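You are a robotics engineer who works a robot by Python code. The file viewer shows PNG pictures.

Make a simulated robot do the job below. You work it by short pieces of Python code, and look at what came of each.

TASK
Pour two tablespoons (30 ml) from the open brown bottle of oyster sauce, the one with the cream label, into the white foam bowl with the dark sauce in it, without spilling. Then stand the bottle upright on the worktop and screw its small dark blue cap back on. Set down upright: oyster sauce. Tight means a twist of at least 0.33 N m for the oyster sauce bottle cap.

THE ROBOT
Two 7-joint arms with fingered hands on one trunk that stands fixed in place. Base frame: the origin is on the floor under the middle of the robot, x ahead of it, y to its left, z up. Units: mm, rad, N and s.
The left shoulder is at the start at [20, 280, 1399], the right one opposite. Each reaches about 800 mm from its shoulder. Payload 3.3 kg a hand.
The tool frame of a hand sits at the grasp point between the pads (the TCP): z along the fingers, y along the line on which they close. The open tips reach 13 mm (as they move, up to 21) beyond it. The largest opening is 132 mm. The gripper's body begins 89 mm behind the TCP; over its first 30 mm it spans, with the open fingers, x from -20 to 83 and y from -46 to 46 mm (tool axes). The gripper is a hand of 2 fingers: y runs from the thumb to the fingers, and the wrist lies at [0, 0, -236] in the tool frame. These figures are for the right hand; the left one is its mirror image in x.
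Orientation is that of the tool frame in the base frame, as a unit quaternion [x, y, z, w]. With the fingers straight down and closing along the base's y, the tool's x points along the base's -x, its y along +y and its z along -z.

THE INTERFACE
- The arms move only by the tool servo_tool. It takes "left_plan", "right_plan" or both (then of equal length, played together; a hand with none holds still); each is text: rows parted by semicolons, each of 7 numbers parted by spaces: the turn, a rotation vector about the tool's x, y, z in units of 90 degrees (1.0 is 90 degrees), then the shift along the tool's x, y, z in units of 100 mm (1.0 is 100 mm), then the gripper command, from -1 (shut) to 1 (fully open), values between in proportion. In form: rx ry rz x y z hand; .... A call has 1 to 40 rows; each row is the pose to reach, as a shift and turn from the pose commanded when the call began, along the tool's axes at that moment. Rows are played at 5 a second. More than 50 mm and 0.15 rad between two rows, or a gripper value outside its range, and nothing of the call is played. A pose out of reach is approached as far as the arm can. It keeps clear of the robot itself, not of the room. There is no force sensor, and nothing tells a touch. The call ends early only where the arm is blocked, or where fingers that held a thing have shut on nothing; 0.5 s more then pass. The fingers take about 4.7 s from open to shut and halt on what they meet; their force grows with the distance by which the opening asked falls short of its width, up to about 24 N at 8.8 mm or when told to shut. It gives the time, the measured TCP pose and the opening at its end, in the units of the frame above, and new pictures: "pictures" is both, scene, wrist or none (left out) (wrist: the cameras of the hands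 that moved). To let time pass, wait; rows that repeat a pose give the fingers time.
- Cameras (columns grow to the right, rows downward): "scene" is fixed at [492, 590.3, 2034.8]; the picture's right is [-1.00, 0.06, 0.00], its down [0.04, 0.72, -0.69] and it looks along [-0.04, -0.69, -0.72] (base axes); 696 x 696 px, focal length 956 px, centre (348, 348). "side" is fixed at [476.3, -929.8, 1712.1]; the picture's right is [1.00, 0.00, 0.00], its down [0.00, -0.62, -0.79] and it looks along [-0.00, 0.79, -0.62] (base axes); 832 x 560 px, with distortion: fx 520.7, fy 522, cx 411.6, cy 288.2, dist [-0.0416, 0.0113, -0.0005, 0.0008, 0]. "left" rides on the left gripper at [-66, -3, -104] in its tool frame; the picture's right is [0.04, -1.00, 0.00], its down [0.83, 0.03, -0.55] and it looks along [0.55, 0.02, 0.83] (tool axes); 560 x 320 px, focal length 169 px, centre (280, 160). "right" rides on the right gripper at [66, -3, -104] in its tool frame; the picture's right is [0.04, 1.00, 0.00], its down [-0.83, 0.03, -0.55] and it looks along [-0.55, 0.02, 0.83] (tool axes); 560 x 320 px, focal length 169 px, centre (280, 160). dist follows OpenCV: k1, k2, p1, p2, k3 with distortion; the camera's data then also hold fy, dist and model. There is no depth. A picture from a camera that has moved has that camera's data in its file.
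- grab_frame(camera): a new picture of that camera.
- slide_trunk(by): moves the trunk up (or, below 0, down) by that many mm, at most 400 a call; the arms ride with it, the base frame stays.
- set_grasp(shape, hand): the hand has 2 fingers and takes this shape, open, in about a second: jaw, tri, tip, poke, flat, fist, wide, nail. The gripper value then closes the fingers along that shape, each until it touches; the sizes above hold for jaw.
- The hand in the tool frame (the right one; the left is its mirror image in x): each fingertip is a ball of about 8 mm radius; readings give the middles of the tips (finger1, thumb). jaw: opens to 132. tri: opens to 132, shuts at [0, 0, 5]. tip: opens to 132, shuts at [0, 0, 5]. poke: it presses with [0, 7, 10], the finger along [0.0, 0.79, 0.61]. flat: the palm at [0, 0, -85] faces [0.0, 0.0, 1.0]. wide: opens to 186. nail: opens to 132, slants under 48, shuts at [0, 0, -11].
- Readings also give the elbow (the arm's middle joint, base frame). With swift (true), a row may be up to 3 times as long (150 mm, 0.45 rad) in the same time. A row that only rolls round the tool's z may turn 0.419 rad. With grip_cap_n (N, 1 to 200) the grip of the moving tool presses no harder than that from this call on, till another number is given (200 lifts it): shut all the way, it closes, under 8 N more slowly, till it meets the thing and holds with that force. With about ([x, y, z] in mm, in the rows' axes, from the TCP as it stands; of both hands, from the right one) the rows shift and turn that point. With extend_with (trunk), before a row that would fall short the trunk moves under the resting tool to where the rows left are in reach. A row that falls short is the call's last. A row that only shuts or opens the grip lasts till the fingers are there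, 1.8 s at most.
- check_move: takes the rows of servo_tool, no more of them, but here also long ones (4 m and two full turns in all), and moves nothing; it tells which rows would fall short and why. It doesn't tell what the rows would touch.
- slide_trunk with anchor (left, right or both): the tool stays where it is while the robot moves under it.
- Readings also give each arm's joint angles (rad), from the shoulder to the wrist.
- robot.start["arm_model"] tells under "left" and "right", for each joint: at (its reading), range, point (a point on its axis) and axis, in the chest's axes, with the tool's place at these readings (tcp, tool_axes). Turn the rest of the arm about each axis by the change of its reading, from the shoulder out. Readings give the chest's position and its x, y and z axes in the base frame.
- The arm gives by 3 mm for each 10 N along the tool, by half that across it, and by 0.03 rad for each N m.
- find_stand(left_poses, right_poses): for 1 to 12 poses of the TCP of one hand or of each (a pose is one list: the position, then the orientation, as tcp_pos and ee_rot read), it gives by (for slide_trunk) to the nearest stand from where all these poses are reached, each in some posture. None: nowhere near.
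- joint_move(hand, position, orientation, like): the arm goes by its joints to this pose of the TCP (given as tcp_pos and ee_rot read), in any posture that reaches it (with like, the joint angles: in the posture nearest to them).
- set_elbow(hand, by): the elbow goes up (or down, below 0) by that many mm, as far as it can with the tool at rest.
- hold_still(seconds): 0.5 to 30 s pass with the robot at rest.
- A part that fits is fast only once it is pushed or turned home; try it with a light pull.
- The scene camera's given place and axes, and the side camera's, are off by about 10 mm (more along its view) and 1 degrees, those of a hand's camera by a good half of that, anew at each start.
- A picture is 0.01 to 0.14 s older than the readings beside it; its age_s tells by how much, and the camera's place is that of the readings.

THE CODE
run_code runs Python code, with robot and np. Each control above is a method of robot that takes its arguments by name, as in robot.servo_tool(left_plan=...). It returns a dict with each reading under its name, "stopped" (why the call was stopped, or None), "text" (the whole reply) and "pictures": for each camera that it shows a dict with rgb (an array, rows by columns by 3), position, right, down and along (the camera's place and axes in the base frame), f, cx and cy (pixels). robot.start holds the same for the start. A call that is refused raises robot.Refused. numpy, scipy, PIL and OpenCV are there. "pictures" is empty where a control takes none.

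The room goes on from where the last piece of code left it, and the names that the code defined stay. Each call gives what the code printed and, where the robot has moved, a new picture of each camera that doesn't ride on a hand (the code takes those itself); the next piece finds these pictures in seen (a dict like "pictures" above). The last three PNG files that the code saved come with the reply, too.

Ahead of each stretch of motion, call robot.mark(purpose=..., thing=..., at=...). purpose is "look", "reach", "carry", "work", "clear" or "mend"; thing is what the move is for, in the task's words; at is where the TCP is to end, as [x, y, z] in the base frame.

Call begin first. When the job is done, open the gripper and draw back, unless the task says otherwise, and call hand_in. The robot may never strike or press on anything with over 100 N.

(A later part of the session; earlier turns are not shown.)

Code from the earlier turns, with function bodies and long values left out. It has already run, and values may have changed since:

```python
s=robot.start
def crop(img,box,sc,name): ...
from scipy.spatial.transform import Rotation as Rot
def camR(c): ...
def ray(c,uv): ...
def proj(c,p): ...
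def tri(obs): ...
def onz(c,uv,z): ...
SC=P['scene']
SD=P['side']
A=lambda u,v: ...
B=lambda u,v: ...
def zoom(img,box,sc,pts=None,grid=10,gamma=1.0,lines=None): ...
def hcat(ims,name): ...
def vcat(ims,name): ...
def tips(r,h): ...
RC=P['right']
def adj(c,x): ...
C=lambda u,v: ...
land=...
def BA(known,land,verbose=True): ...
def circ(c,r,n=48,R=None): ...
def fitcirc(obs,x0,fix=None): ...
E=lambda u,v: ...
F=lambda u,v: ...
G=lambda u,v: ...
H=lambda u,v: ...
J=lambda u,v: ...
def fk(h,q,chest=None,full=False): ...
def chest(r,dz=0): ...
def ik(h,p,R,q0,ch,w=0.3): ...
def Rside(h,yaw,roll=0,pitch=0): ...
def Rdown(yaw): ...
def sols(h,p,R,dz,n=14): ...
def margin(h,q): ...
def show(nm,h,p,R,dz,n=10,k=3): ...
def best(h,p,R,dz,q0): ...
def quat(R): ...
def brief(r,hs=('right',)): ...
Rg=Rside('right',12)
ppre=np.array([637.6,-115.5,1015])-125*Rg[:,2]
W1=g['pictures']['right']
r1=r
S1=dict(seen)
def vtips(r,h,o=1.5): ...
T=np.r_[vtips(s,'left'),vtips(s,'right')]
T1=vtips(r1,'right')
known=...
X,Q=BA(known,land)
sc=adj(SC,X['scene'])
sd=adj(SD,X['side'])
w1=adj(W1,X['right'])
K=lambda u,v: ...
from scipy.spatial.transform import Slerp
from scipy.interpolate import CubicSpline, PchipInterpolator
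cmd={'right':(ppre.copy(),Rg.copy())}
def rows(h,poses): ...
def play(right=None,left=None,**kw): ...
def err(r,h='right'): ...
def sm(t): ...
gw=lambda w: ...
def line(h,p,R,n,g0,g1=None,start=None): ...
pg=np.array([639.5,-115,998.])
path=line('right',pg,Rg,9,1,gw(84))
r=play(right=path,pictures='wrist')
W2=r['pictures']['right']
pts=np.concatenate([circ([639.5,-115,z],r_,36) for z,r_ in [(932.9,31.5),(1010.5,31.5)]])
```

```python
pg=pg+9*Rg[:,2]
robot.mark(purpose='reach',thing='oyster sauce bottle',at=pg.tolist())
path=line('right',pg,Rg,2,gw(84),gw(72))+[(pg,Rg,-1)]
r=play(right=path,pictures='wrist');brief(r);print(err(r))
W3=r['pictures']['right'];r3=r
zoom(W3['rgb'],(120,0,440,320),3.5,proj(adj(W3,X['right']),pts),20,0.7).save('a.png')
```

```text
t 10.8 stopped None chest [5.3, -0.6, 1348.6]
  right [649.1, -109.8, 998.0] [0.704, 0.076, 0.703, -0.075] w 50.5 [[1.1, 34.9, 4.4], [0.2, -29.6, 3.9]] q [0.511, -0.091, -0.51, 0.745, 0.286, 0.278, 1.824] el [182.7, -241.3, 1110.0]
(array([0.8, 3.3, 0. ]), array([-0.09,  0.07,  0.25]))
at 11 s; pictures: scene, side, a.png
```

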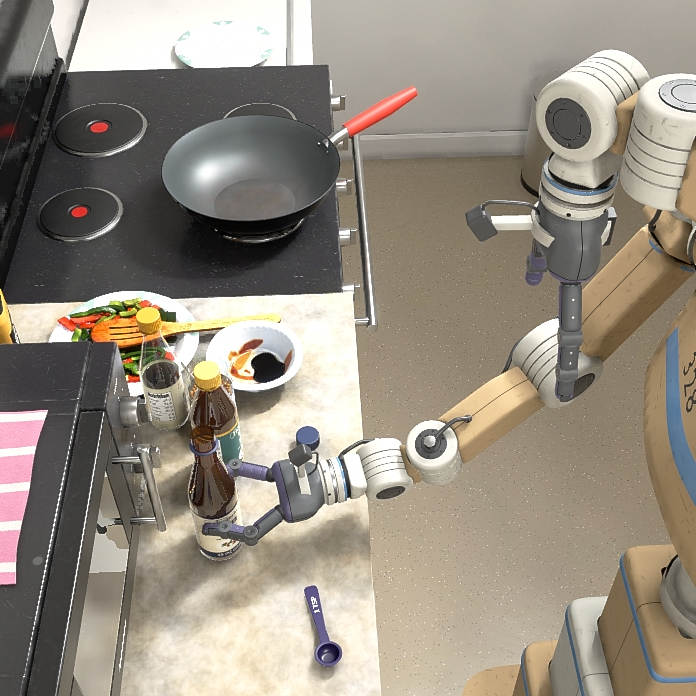

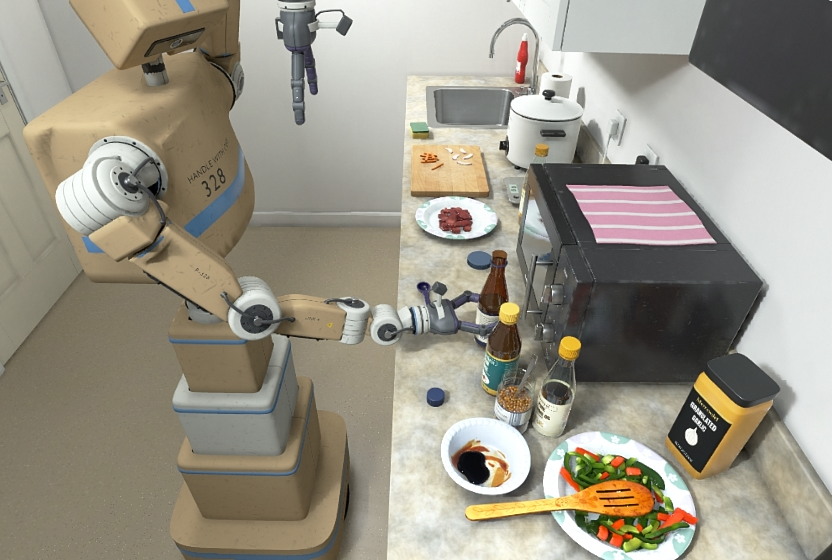

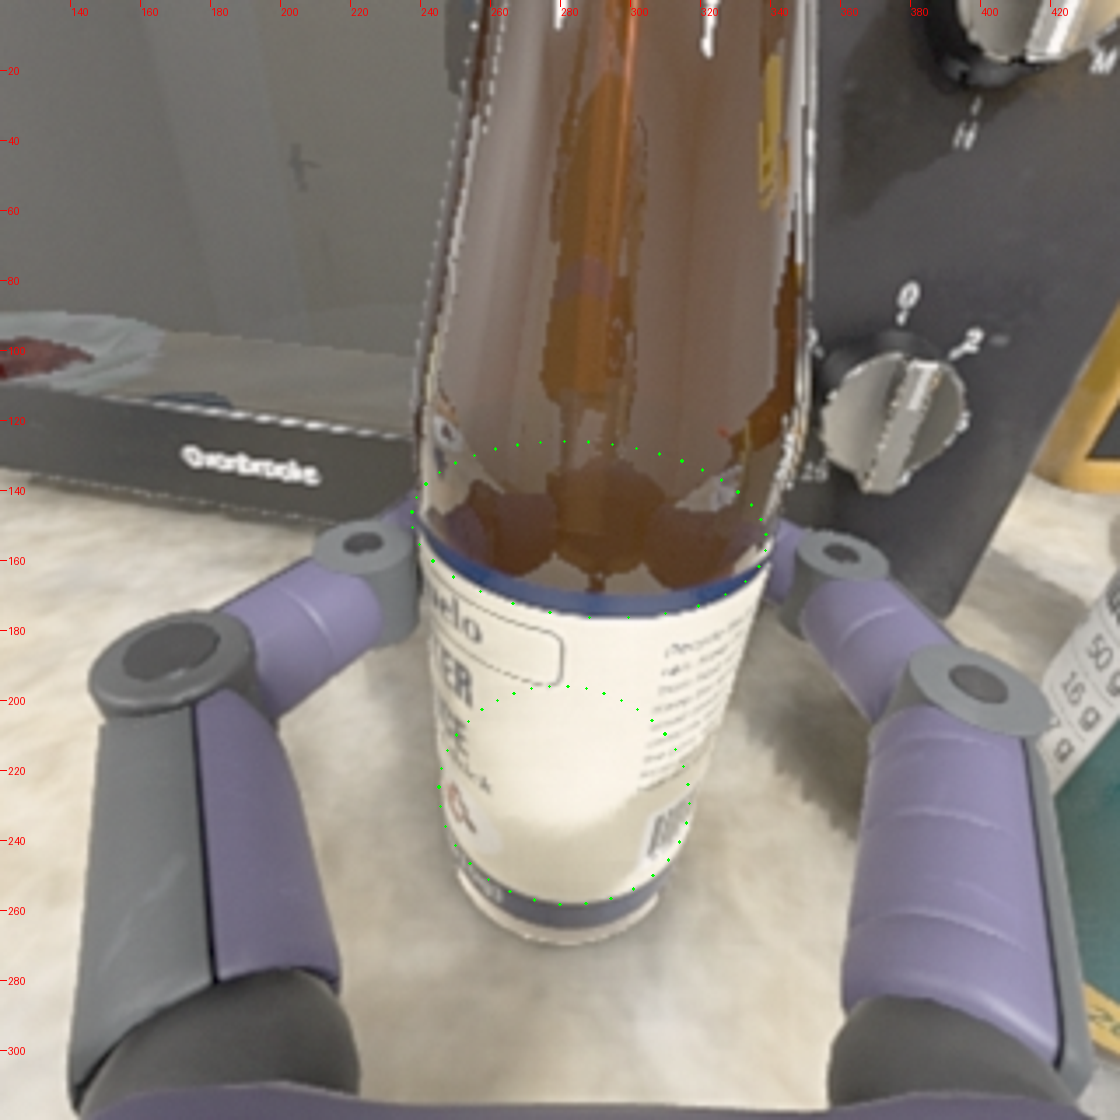

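```python
def spline(P_,n,ts=None):
    P_=np.array(P_,float)
    if ts is None:
        d=np.r_[0,np.cumsum(np.linalg.norm(np.diff(P_[:,:3],axis=0),axis=1))];ts=d/d[-1]
    f=PchipInterpolator(ts,P_);return [f(sm(i/n)) for i in range(1,n+1)]
wp=[np.r_[pg,12],np.r_[pg+[-3,0,20],12],[600,-122,1040,10],[530,-165,1045,3]]
path=[(v[:3],Rside('right',v[3]),-1) for v in spline(wp,11)]
robot.mark(purpose='carry',thing='oyster sauce bottle',at=[530,-165,1045])
r=play(right=path,pictures='wrist');brief(r);print(err(r))
W4=r['pictures']['right'];r4=r
def stretch(img,lo,hi): return ((np.asarray(img).astype(float)-lo)/(hi-lo)*255).clip(0,255)
zoom(W4['rgb'],(120,0,440,320),3.5,proj(adj(W3,X['right']),pts),20,0.7).save('a.png')
hcat([zoom(stretch(W['rgb'],10,120),(225,0,365,190),4) for W in(W3,W4)],'b.png')
```

```text
t 13.5 stopped None chest [3.8, -1.8, 1348.4]
  right [529.0, -163.6, 1045.5] [0.707, 0.018, 0.706, -0.018] w 7.2 [[-0.7, 3.6, 0.6], [0.3, -5.5, 2.8]] q [0.049, 0.101, -0.618, 1.641, 0.565, -0.099, 1.634] el [58.2, -290.3, 1060.4]
(array([-1. ,  1.4,  0.5]), array([-0.  ,  0.08, -0.08]))
at 14 s; pictures: scene, side, a.png, b.png
```

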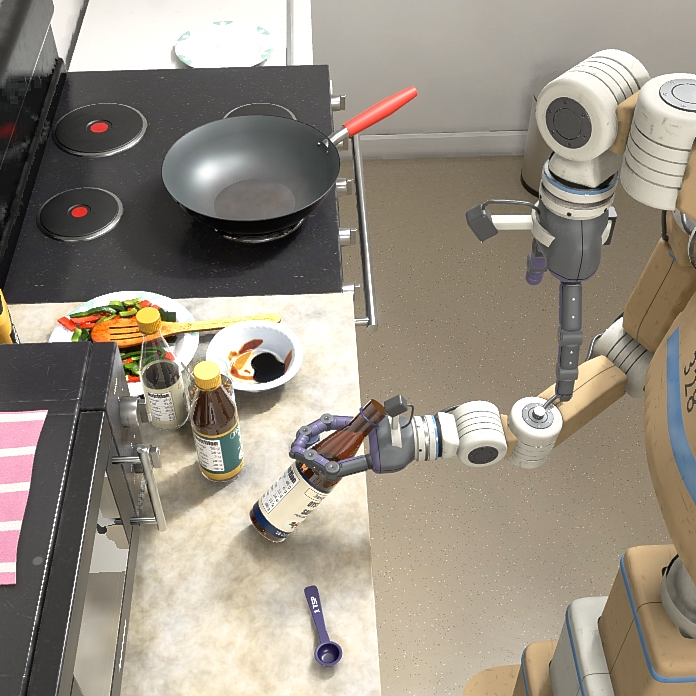

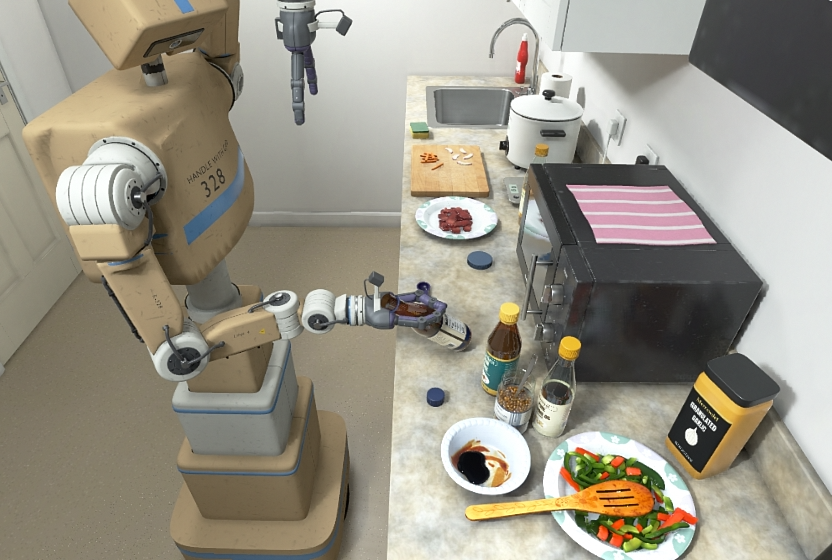

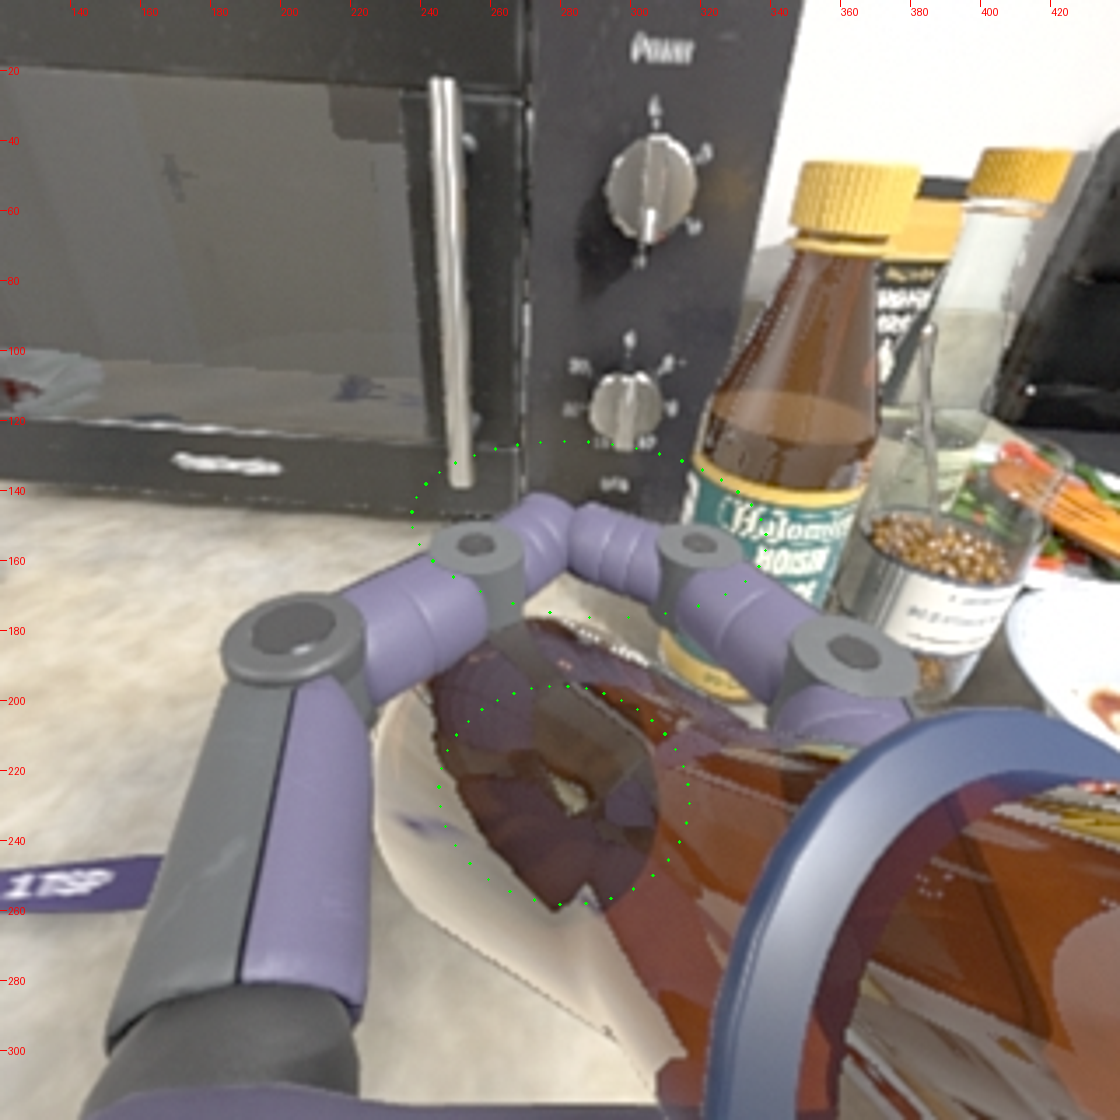

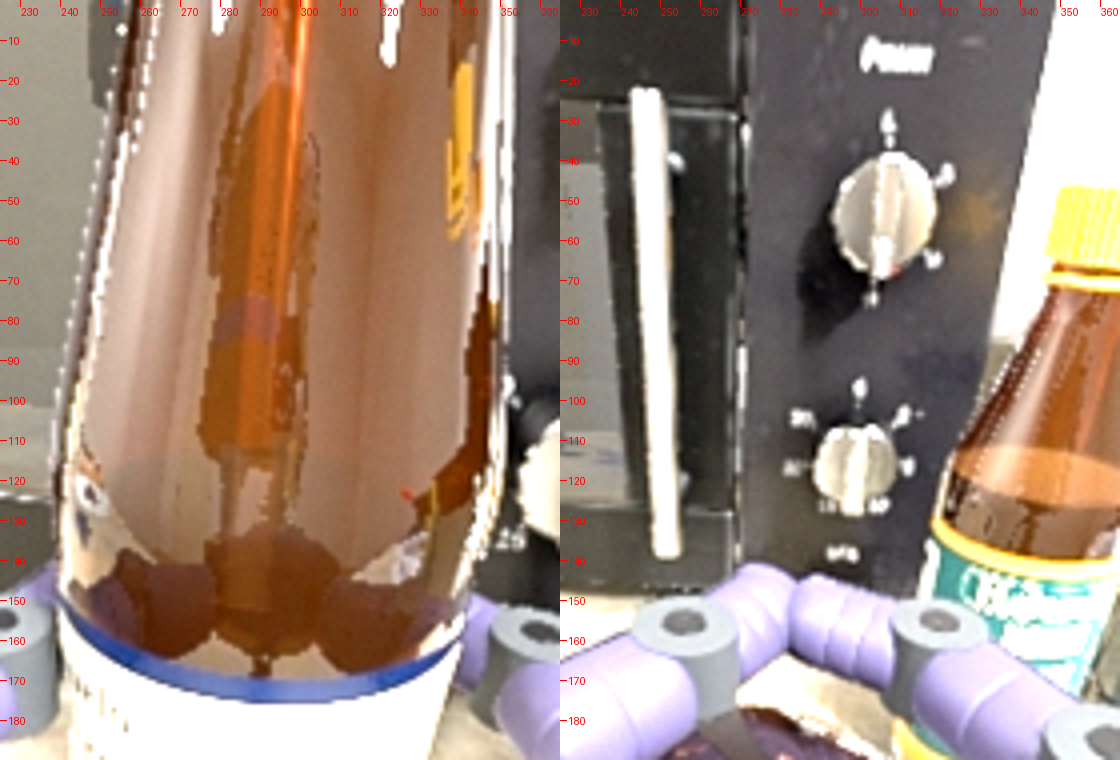

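```python
S4=dict(seen)
zoom(S4['scene']['rgb'],(235,380,435,560),5.5,None,10,0.8).save('a.png')
zoom(S4['side']['rgb'],(355,260,495,365),8,None,10,0.8).save('b.png')
g=robot.grab_frame(camera='right');W4b=g['pictures']['right'];g=robot.grab_frame(camera='left');L4=g['pictures']['left']
vcat([zoom(W4b['rgb'],(0,0,560,320),2,None,20,0.8),zoom(L4['rgb'],(0,0,560,320),2,None,20,0.8)],'c.png')
```

```text
at 18 s; pictures: a.png, b.png, c.png
```

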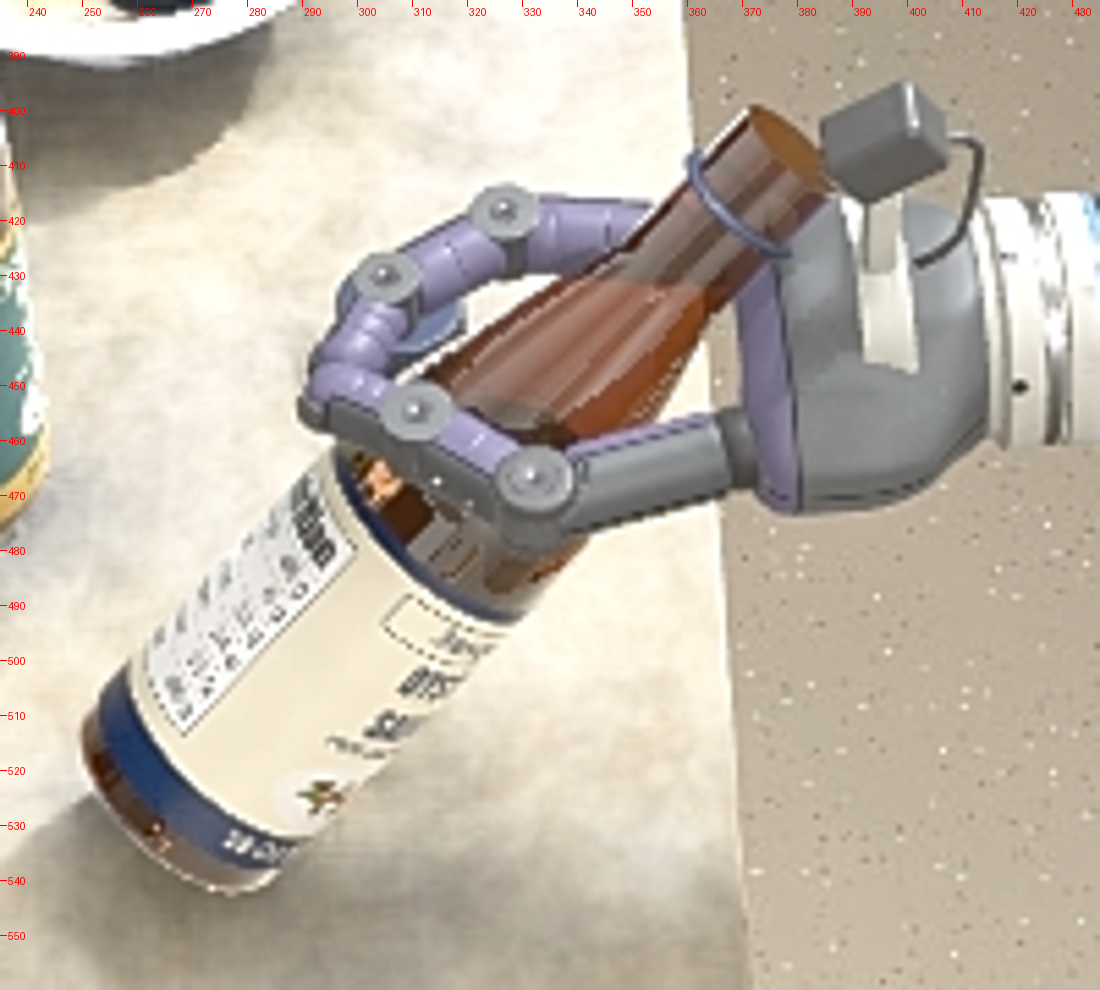

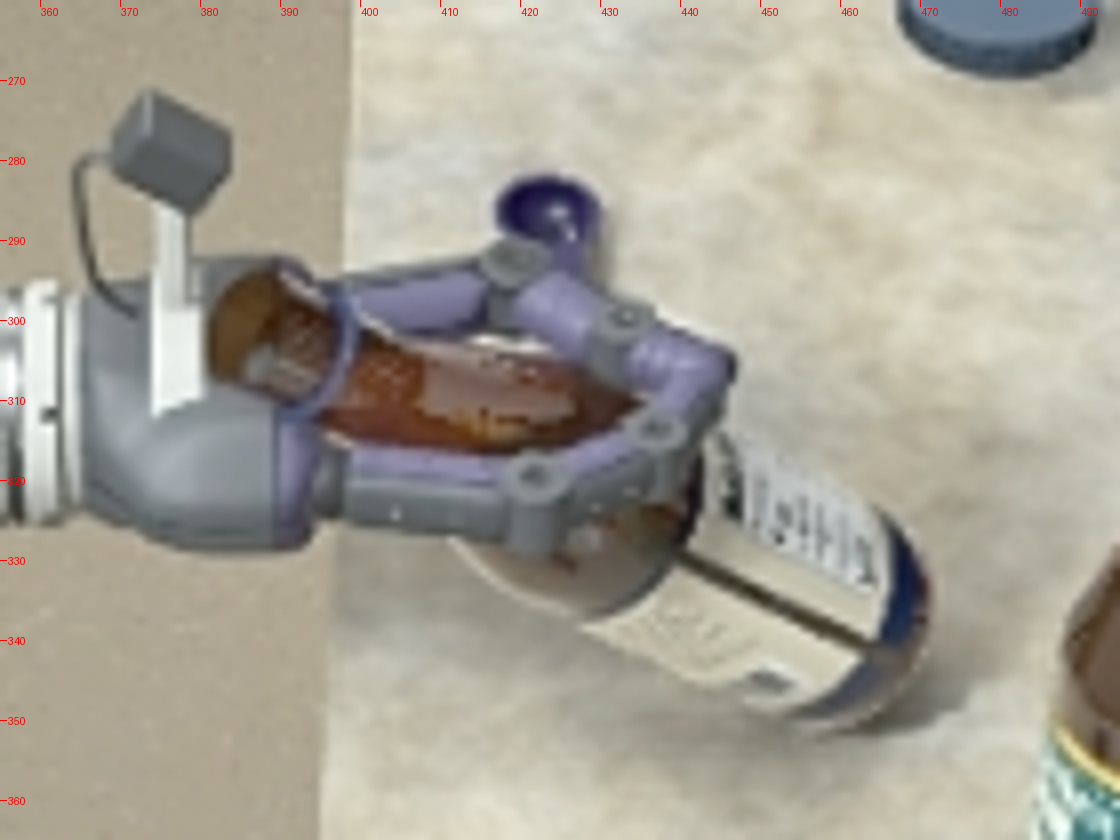

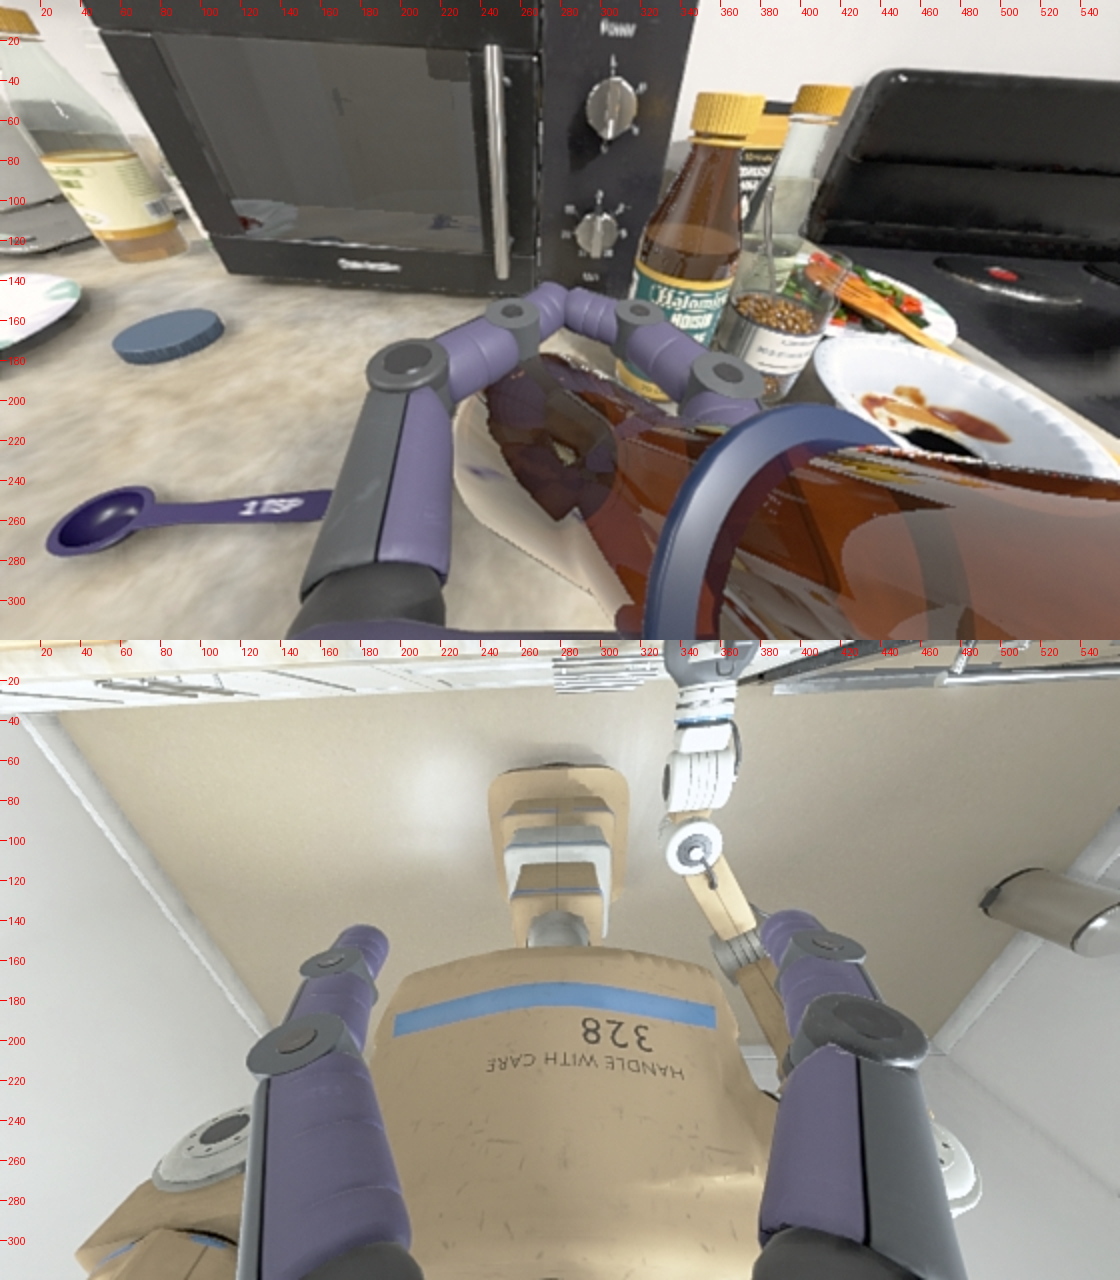

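```python
a_=lambda u,v:(sc,(235+u/5.5,380+v/5.5)); b_=lambda u,v:(sd,(355+u/8,260+v/8))
mo,e=tri([a_(792,149),b_(247,320)]);print('mouth',mo,e)
ri,e=tri([a_(740,203),b_(315,352)]);print('ring',ri,e)
lt,e=tri([a_(424,538),b_(650,528)]);print('labeltop',lt,e)
lb,e=tri([a_(217,750),b_(830,610)]);print('labelbot',lb,e)
ax=(mo-lb)/np.linalg.norm(mo-lb);base=mo-232.5*ax;print(ax,np.degrees(np.arccos(ax[2])),base,np.linalg.norm(mo-lb))
def frame(ax):
    x=np.cross([0,0,1.],ax);x/=np.linalg.norm(x);return np.c_[x,np.cross(ax,x),ax]
Rb=frame(ax);print('lowest',base-29*Rb[:,1])
prof=[(0,28),(4,31),(23,31.5),(100.5,31.5),(120,31),(150,22.5),(180,13.5),(213,16.5),(232.5,14)]
pts=np.concatenate([circ(base+h*ax,r_,36,Rb) for h,r_ in prof])
zoom(S4['scene']['rgb'],(235,380,435,560),5.5,proj(sc,pts),10,0.8).save('a.png')
zoom(S4['side']['rgb'],(355,260,495,365),8,proj(sd,pts),10,0.8).save('b.png')
R4=Rot.from_quat(r4['right_ee_rot']).as_matrix()
for h in (120,150,165,180,200,232.5): print(h,R4.T@(base+h*ax-r4['right_tcp_pos']))
print(np.abs(W4b['rgb'].astype(float)-W4['rgb']).mean())
```

```text
mouth [ 422.4 -192.6 1090.8] [0.3, 0.3]
ring [ 436.3 -187.9 1077.2] [1.3, 1.3]
labeltop [ 516.2 -156.7  992. ] [4.1, 4.1]
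labelbot [ 567.7 -132.8  940.2] [3.0, 3.0]
[-0.67 -0.27  0.69] 46.21463889544422 [ 577.62 -128.72  929.92] 217.64303342859378
lowest [ 559.06 -136.36  908.98]
120 [-32.59  -3.51 -31.31]
150 [-11.86   3.7  -51.76]
165 [ -1.49   7.31 -61.99]
180 [  8.87  10.91 -72.21]
200 [ 22.69  15.72 -85.85]
232.5 [  45.15   23.53 -108.  ]
11.30832775297619
at 18 s; pictures: a.png, b.png
```

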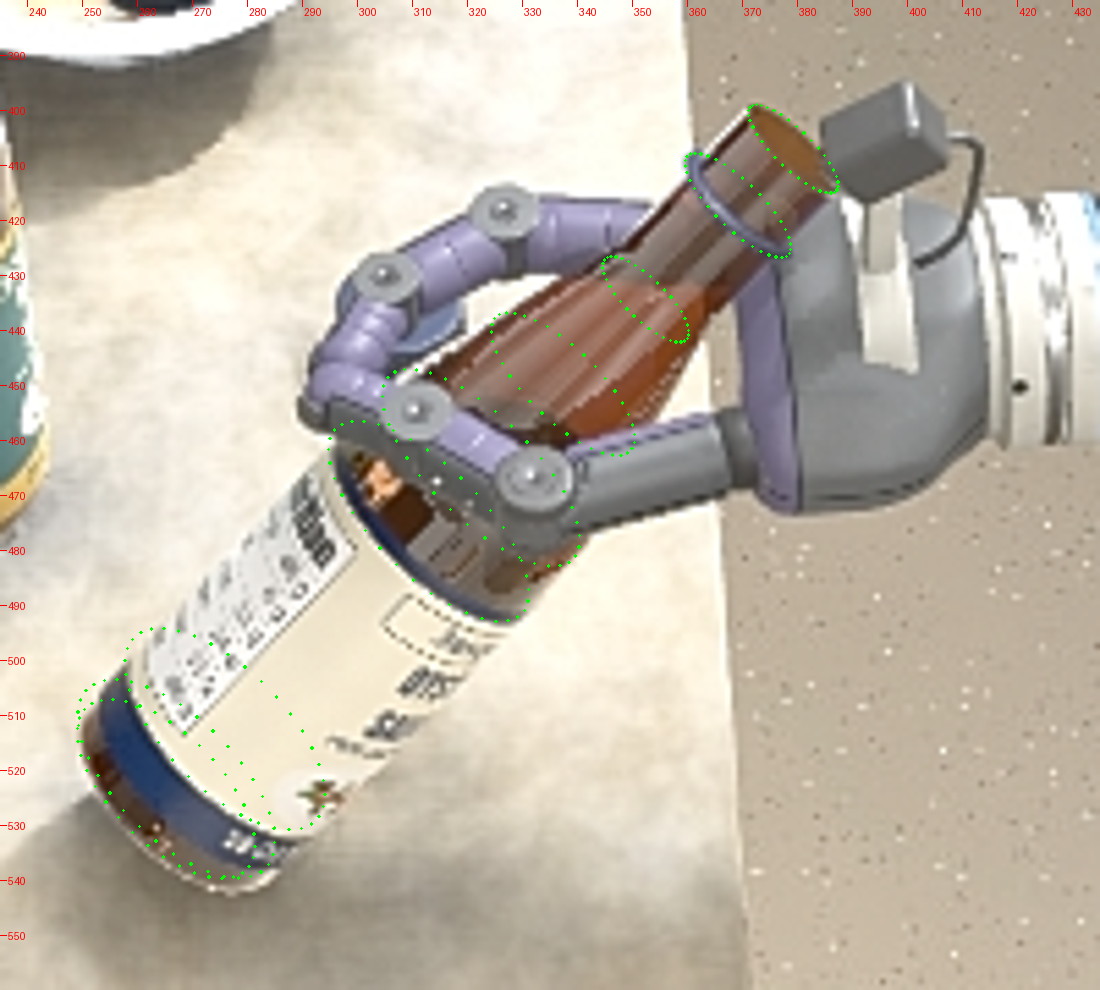

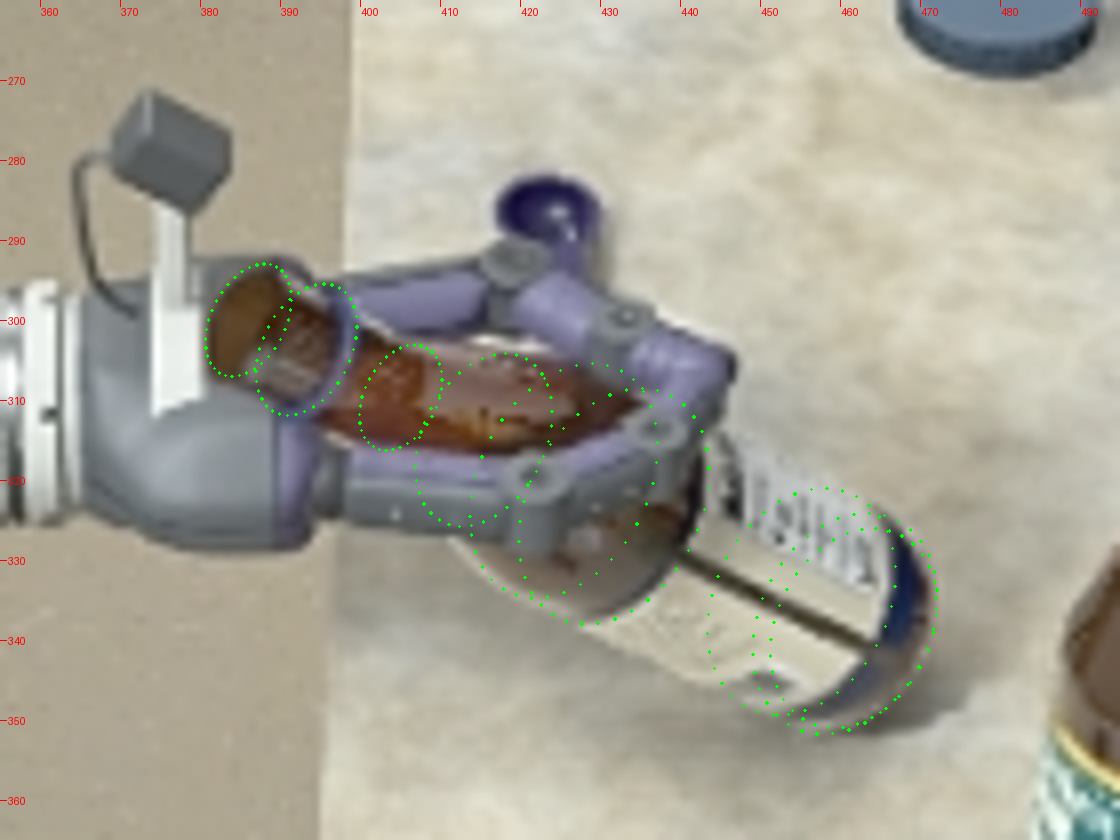

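```python
def grab(c): return robot.grab_frame(camera=c)['pictures'][c]
S5={c:grab(c) for c in('scene','side','right')}
hcat([zoom(S5['scene']['rgb'],(235,380,435,560),4,proj(sc,pts),10,0.8),zoom(S5['side']['rgb'],(355,260,495,365),6,proj(sd,pts),10,0.8)],'a.png')
vcat([zoom(W['rgb'],(200,140,560,320),2,None,20,0.8) for W in (W4,W4b,S5['right'])],'b.png')
```

```text
at 21 s; pictures: a.png, b.png
```

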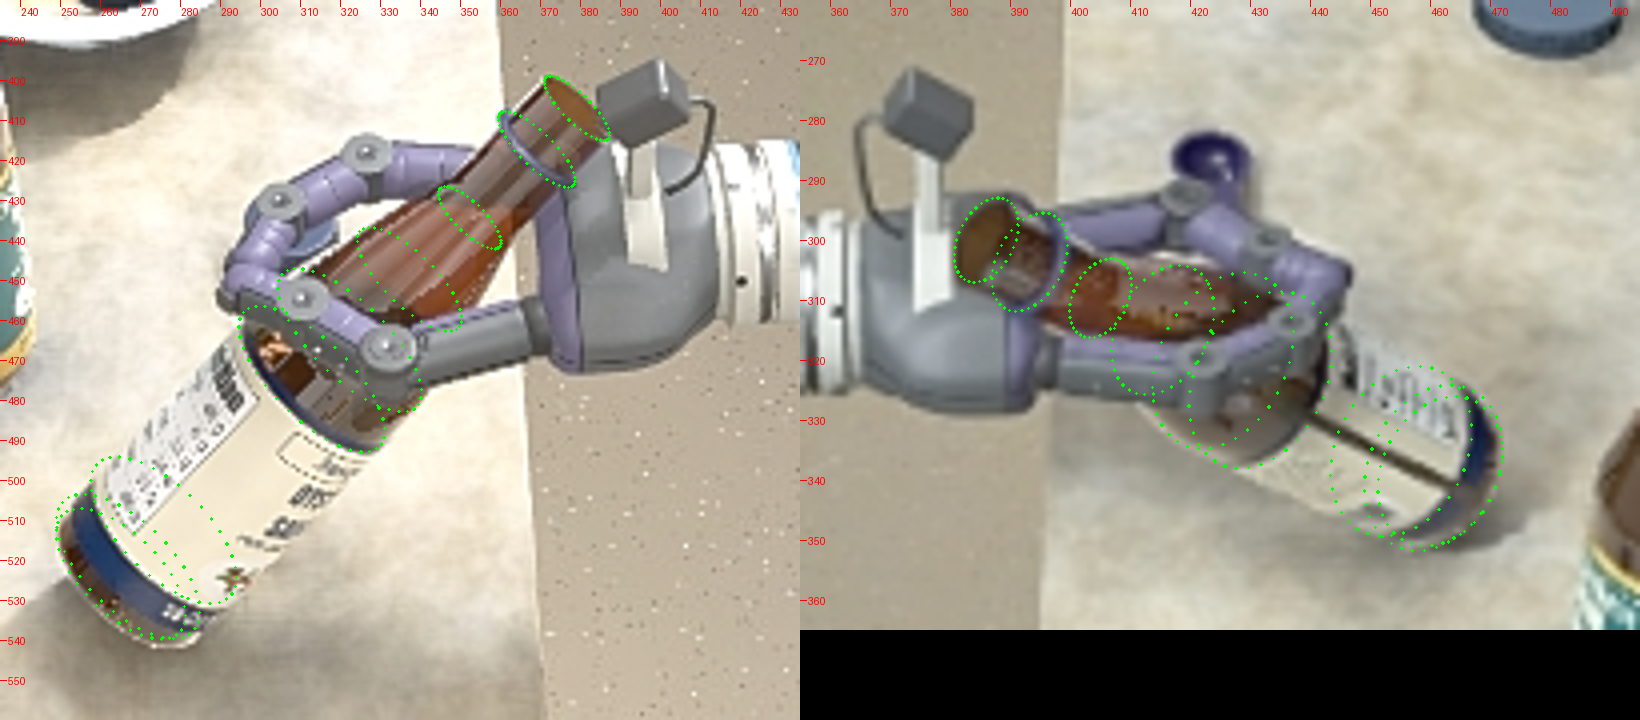

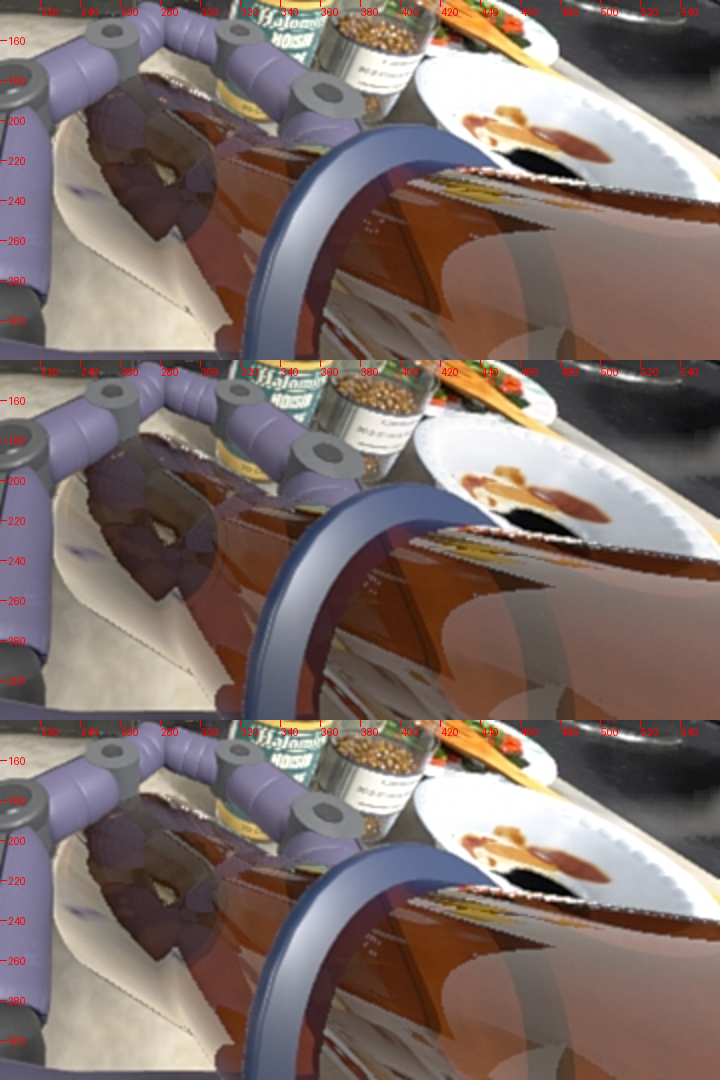

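```python
Pv=np.array([559,-135.5,910.]);d=np.array([ax[0],ax[1],0]);d/=np.linalg.norm(d);Z=np.array([0,0,1.])
def axpt(th,h):
    t=np.radians(th);return Pv+29*(-d*np.cos(t)+Z*np.sin(t))+h*(d*np.sin(t)+Z*np.cos(t))
p0,R0=cmd['right'];o0=R0.T@(axpt(46.2,165)-p0);print(o0)
path=[]
for i in range(1,13):
    u=sm(i/12);th=46.2-u*20.2;R=Rside('right',3+7*u)
    o=o0+(np.array([2,3,-61.])-o0)*u
    path.append((axpt(th,165)-R@o,R,-1))
print(path[-1][0])
robot.mark(purpose='mend',thing='oyster sauce bottle',at=path[-1][0].tolist())
r=play(right=path,pictures='wrist');brief(r);print(err(r))
W5=r['pictures']['right'];r5=r
t=np.radians(26);ax2=d*np.sin(t)+Z*np.cos(t)
pts=np.concatenate([circ(axpt(26,h),r_,36,frame(ax2)) for h,r_ in prof])
S5={c:grab(c) for c in('scene','side')}
hcat([zoom(S5['scene']['rgb'],(215,380,385,560),4.5,proj(sc,pts),10,0.8),zoom(S5['side']['rgb'],(385,250,505,365),7,proj(sd,pts),10,0.8)],'a.png')
zoom(W5['rgb'],(0,0,560,320),2,None,20,0.8).save('b.png')
```

```text
[  0.13   4.9  -62.91]
[ 575.77 -139.56 1069.01]
t 23.4 stopped None chest [3.9, -1.7, 1348.5]
  right [576.2, -139.5, 1069.3] [0.704, 0.062, 0.705, -0.062] w 13.3 [[-0.3, 11.9, 3.1], [-0.5, -10.0, 2.0]] q [0.204, 0.119, -0.586, 1.562, 0.387, -0.166, 1.728] el [104.5, -298.1, 1066.9]
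(array([0.4, 0.1, 0.3]), array([ 0.01, -0.08,  0.06]))
at 24 s; pictures: scene, side, a.png, b.png
```

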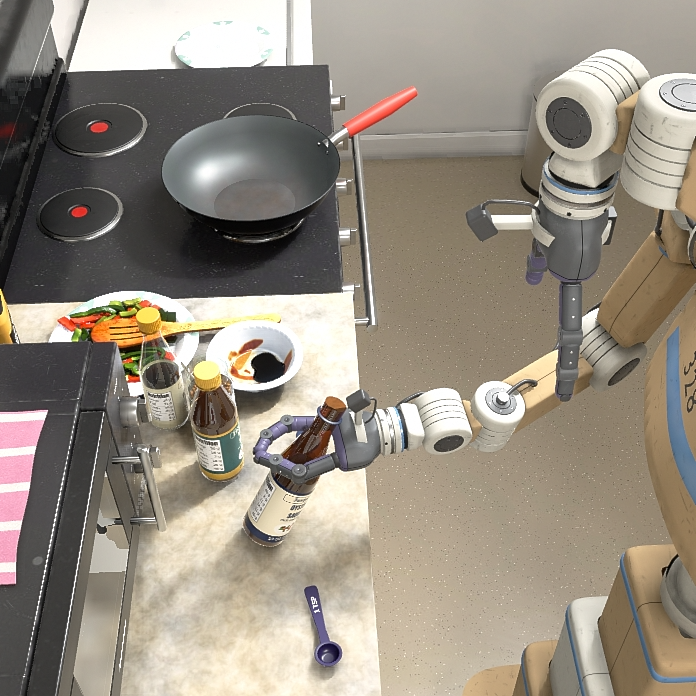

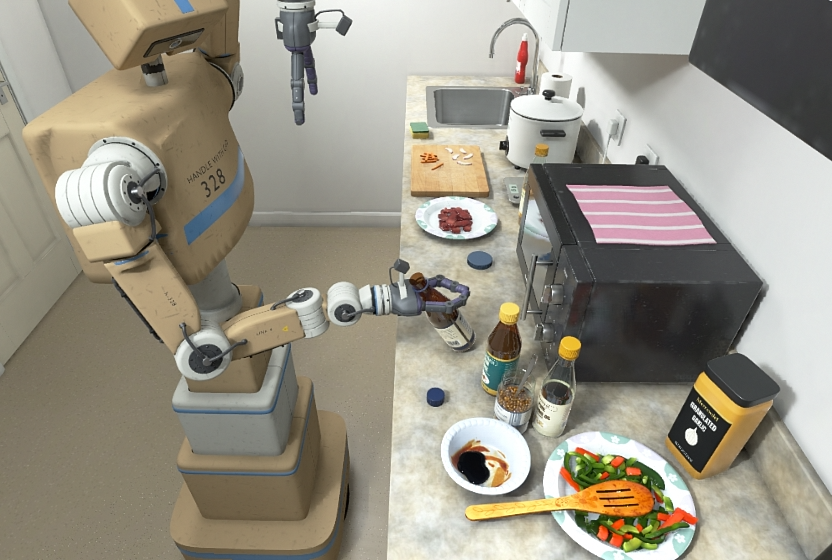

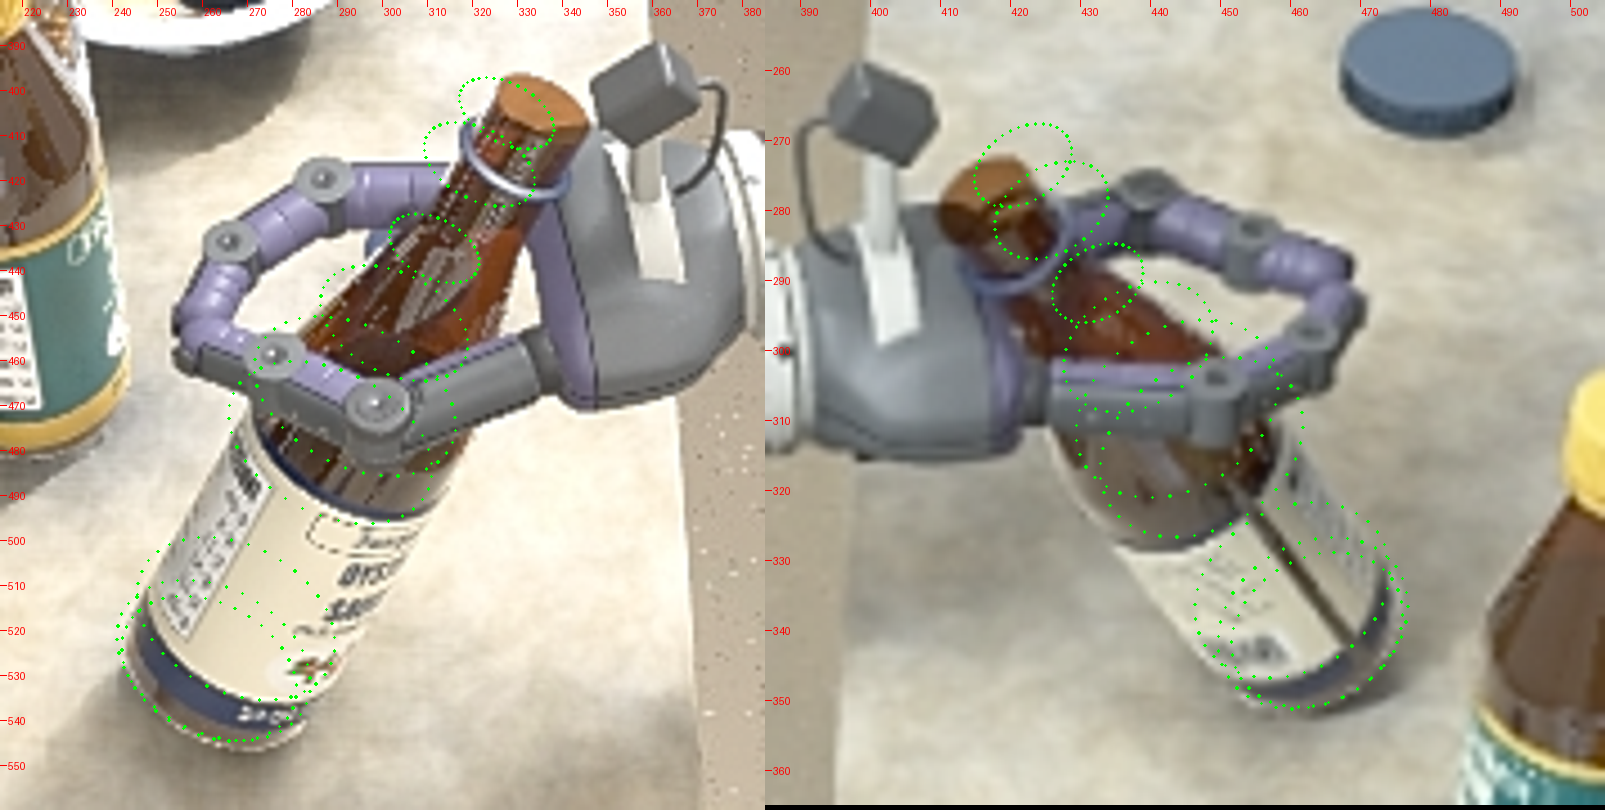

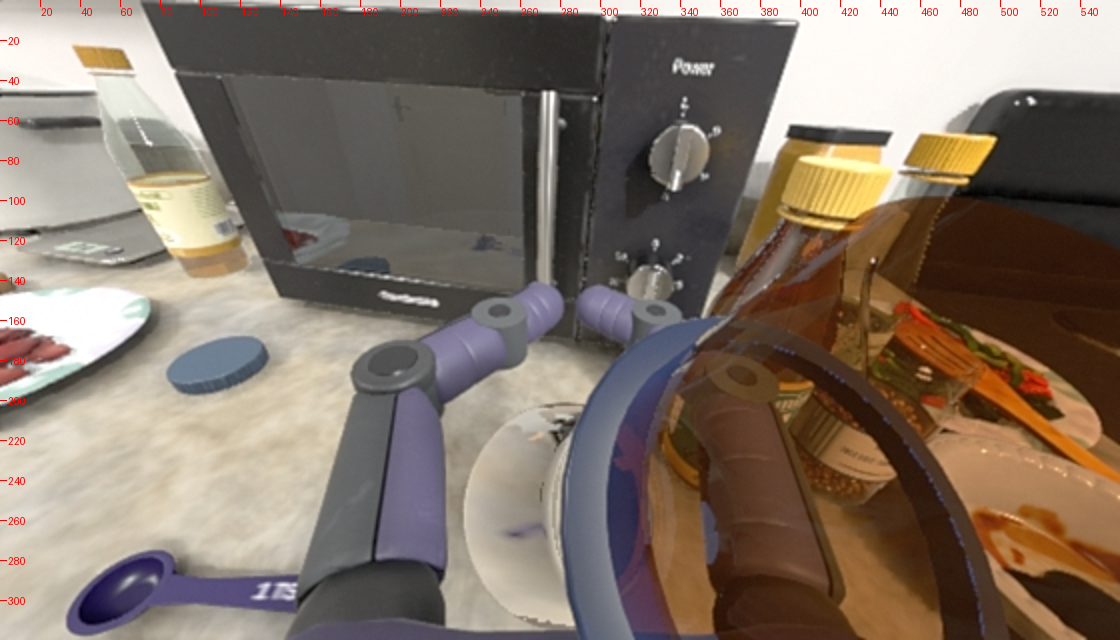

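```python
path=[]
for i in range(1,19):
    u=sm(i/18);th=26*(1-u);R=Rside('right',10)
    o=np.array([2,3,-61.])+np.array([0,-2,14.])*u
    path.append((axpt(th,165-8*u)-R@o-np.array([2,0,0])*u,R,-1))
print(path[-1][0])
robot.mark(purpose='mend',thing='oyster sauce bottle',at=path[-1][0].tolist())
r=play(right=path,pictures='wrist');brief(r);print(err(r))
r6=r
pts=np.concatenate([circ(axpt(0,h)-[2,0,0],r_,36) for h,r_ in prof])
S6={c:grab(c) for c in('scene','side','right')};W6=S6['right']
hcat([zoom(S6['scene']['rgb'],(185,380,355,560),4.5,proj(sc,pts),10,0.8),zoom(S6['side']['rgb'],(405,240,525,365),6.5,proj(sd,pts),10,0.8)],'a.png')
zoom(W6['rgb'],(0,0,560,320),2,None,20,0.8).save('b.png')
```

```text
[ 629.93 -115.32 1065.  ]
STOPPED t: 29.2
left_tcp_pos: [284.0, -21.8, 1400.4]
left_ee_rot: [0.0, 1.0, 0.001, -0.001]
left_width: 131.9
left_shape: jaw
left_fingertips: [[-0.1, 73.7, 4.5], [-0.2, -75.0, 5.5]]
left_joint angles: [2.909, -0.269, -2.304, 1.223, -0.044, 1.562, -0.745]
left_elbow: [104.1, 181.9, 1614.6]
right_tcp_pos: [630.6, -113.1, 1064.6]
right_ee_rot: [0.704, 0.062, 0.705, -0.062]
right_width: 0.0
right_shape: jaw
right_fingertips: [[0.4, 5.2, 5.0], [-0.3, -10.3, 4.7]]
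right_joint angles: [0.384, -0.002, -0.562, 1.253, 0.351, -0.077, 1.752]
right_elbow: [151.8, -264.0, 1087.0]
right joints allow a turn about the tool's z of: [0.873, -6.283]
trunk travel left (down, up): [-630.0, 131.0]
chest position: [4.0, -0.8, 1348.1]
chest axes: [[1.0, 0.0, -0.0058], [0.0, 1.0, 0.0007], [0.0058, -0.0007, 1.0]]
stopped in row 18 (right hand): the held thing left the tool; the commanded pose is now the measured one
t 29.2 stopped stopped in row 18 (right hand): the held thing left the tool; the commanded pose is now the measured one chest [4.0, -0.8, 1348.1]
  right [630.6, -113.1, 1064.6] [0.704, 0.062, 0.705, -0.062] w 0.0 [[0.4, 5.2, 5.0], [-0.3, -10.3, 4.7]] q [0.384, -0.002, -0.562, 1.253, 0.351, -0.077, 1.752] el [151.8, -264.0, 1087.0]
(array([ 0.7,  2.2, -0.4]), array([ 0.01, -0.08,  0.06]))
at 31 s; pictures: scene, side, a.png, b.png
```

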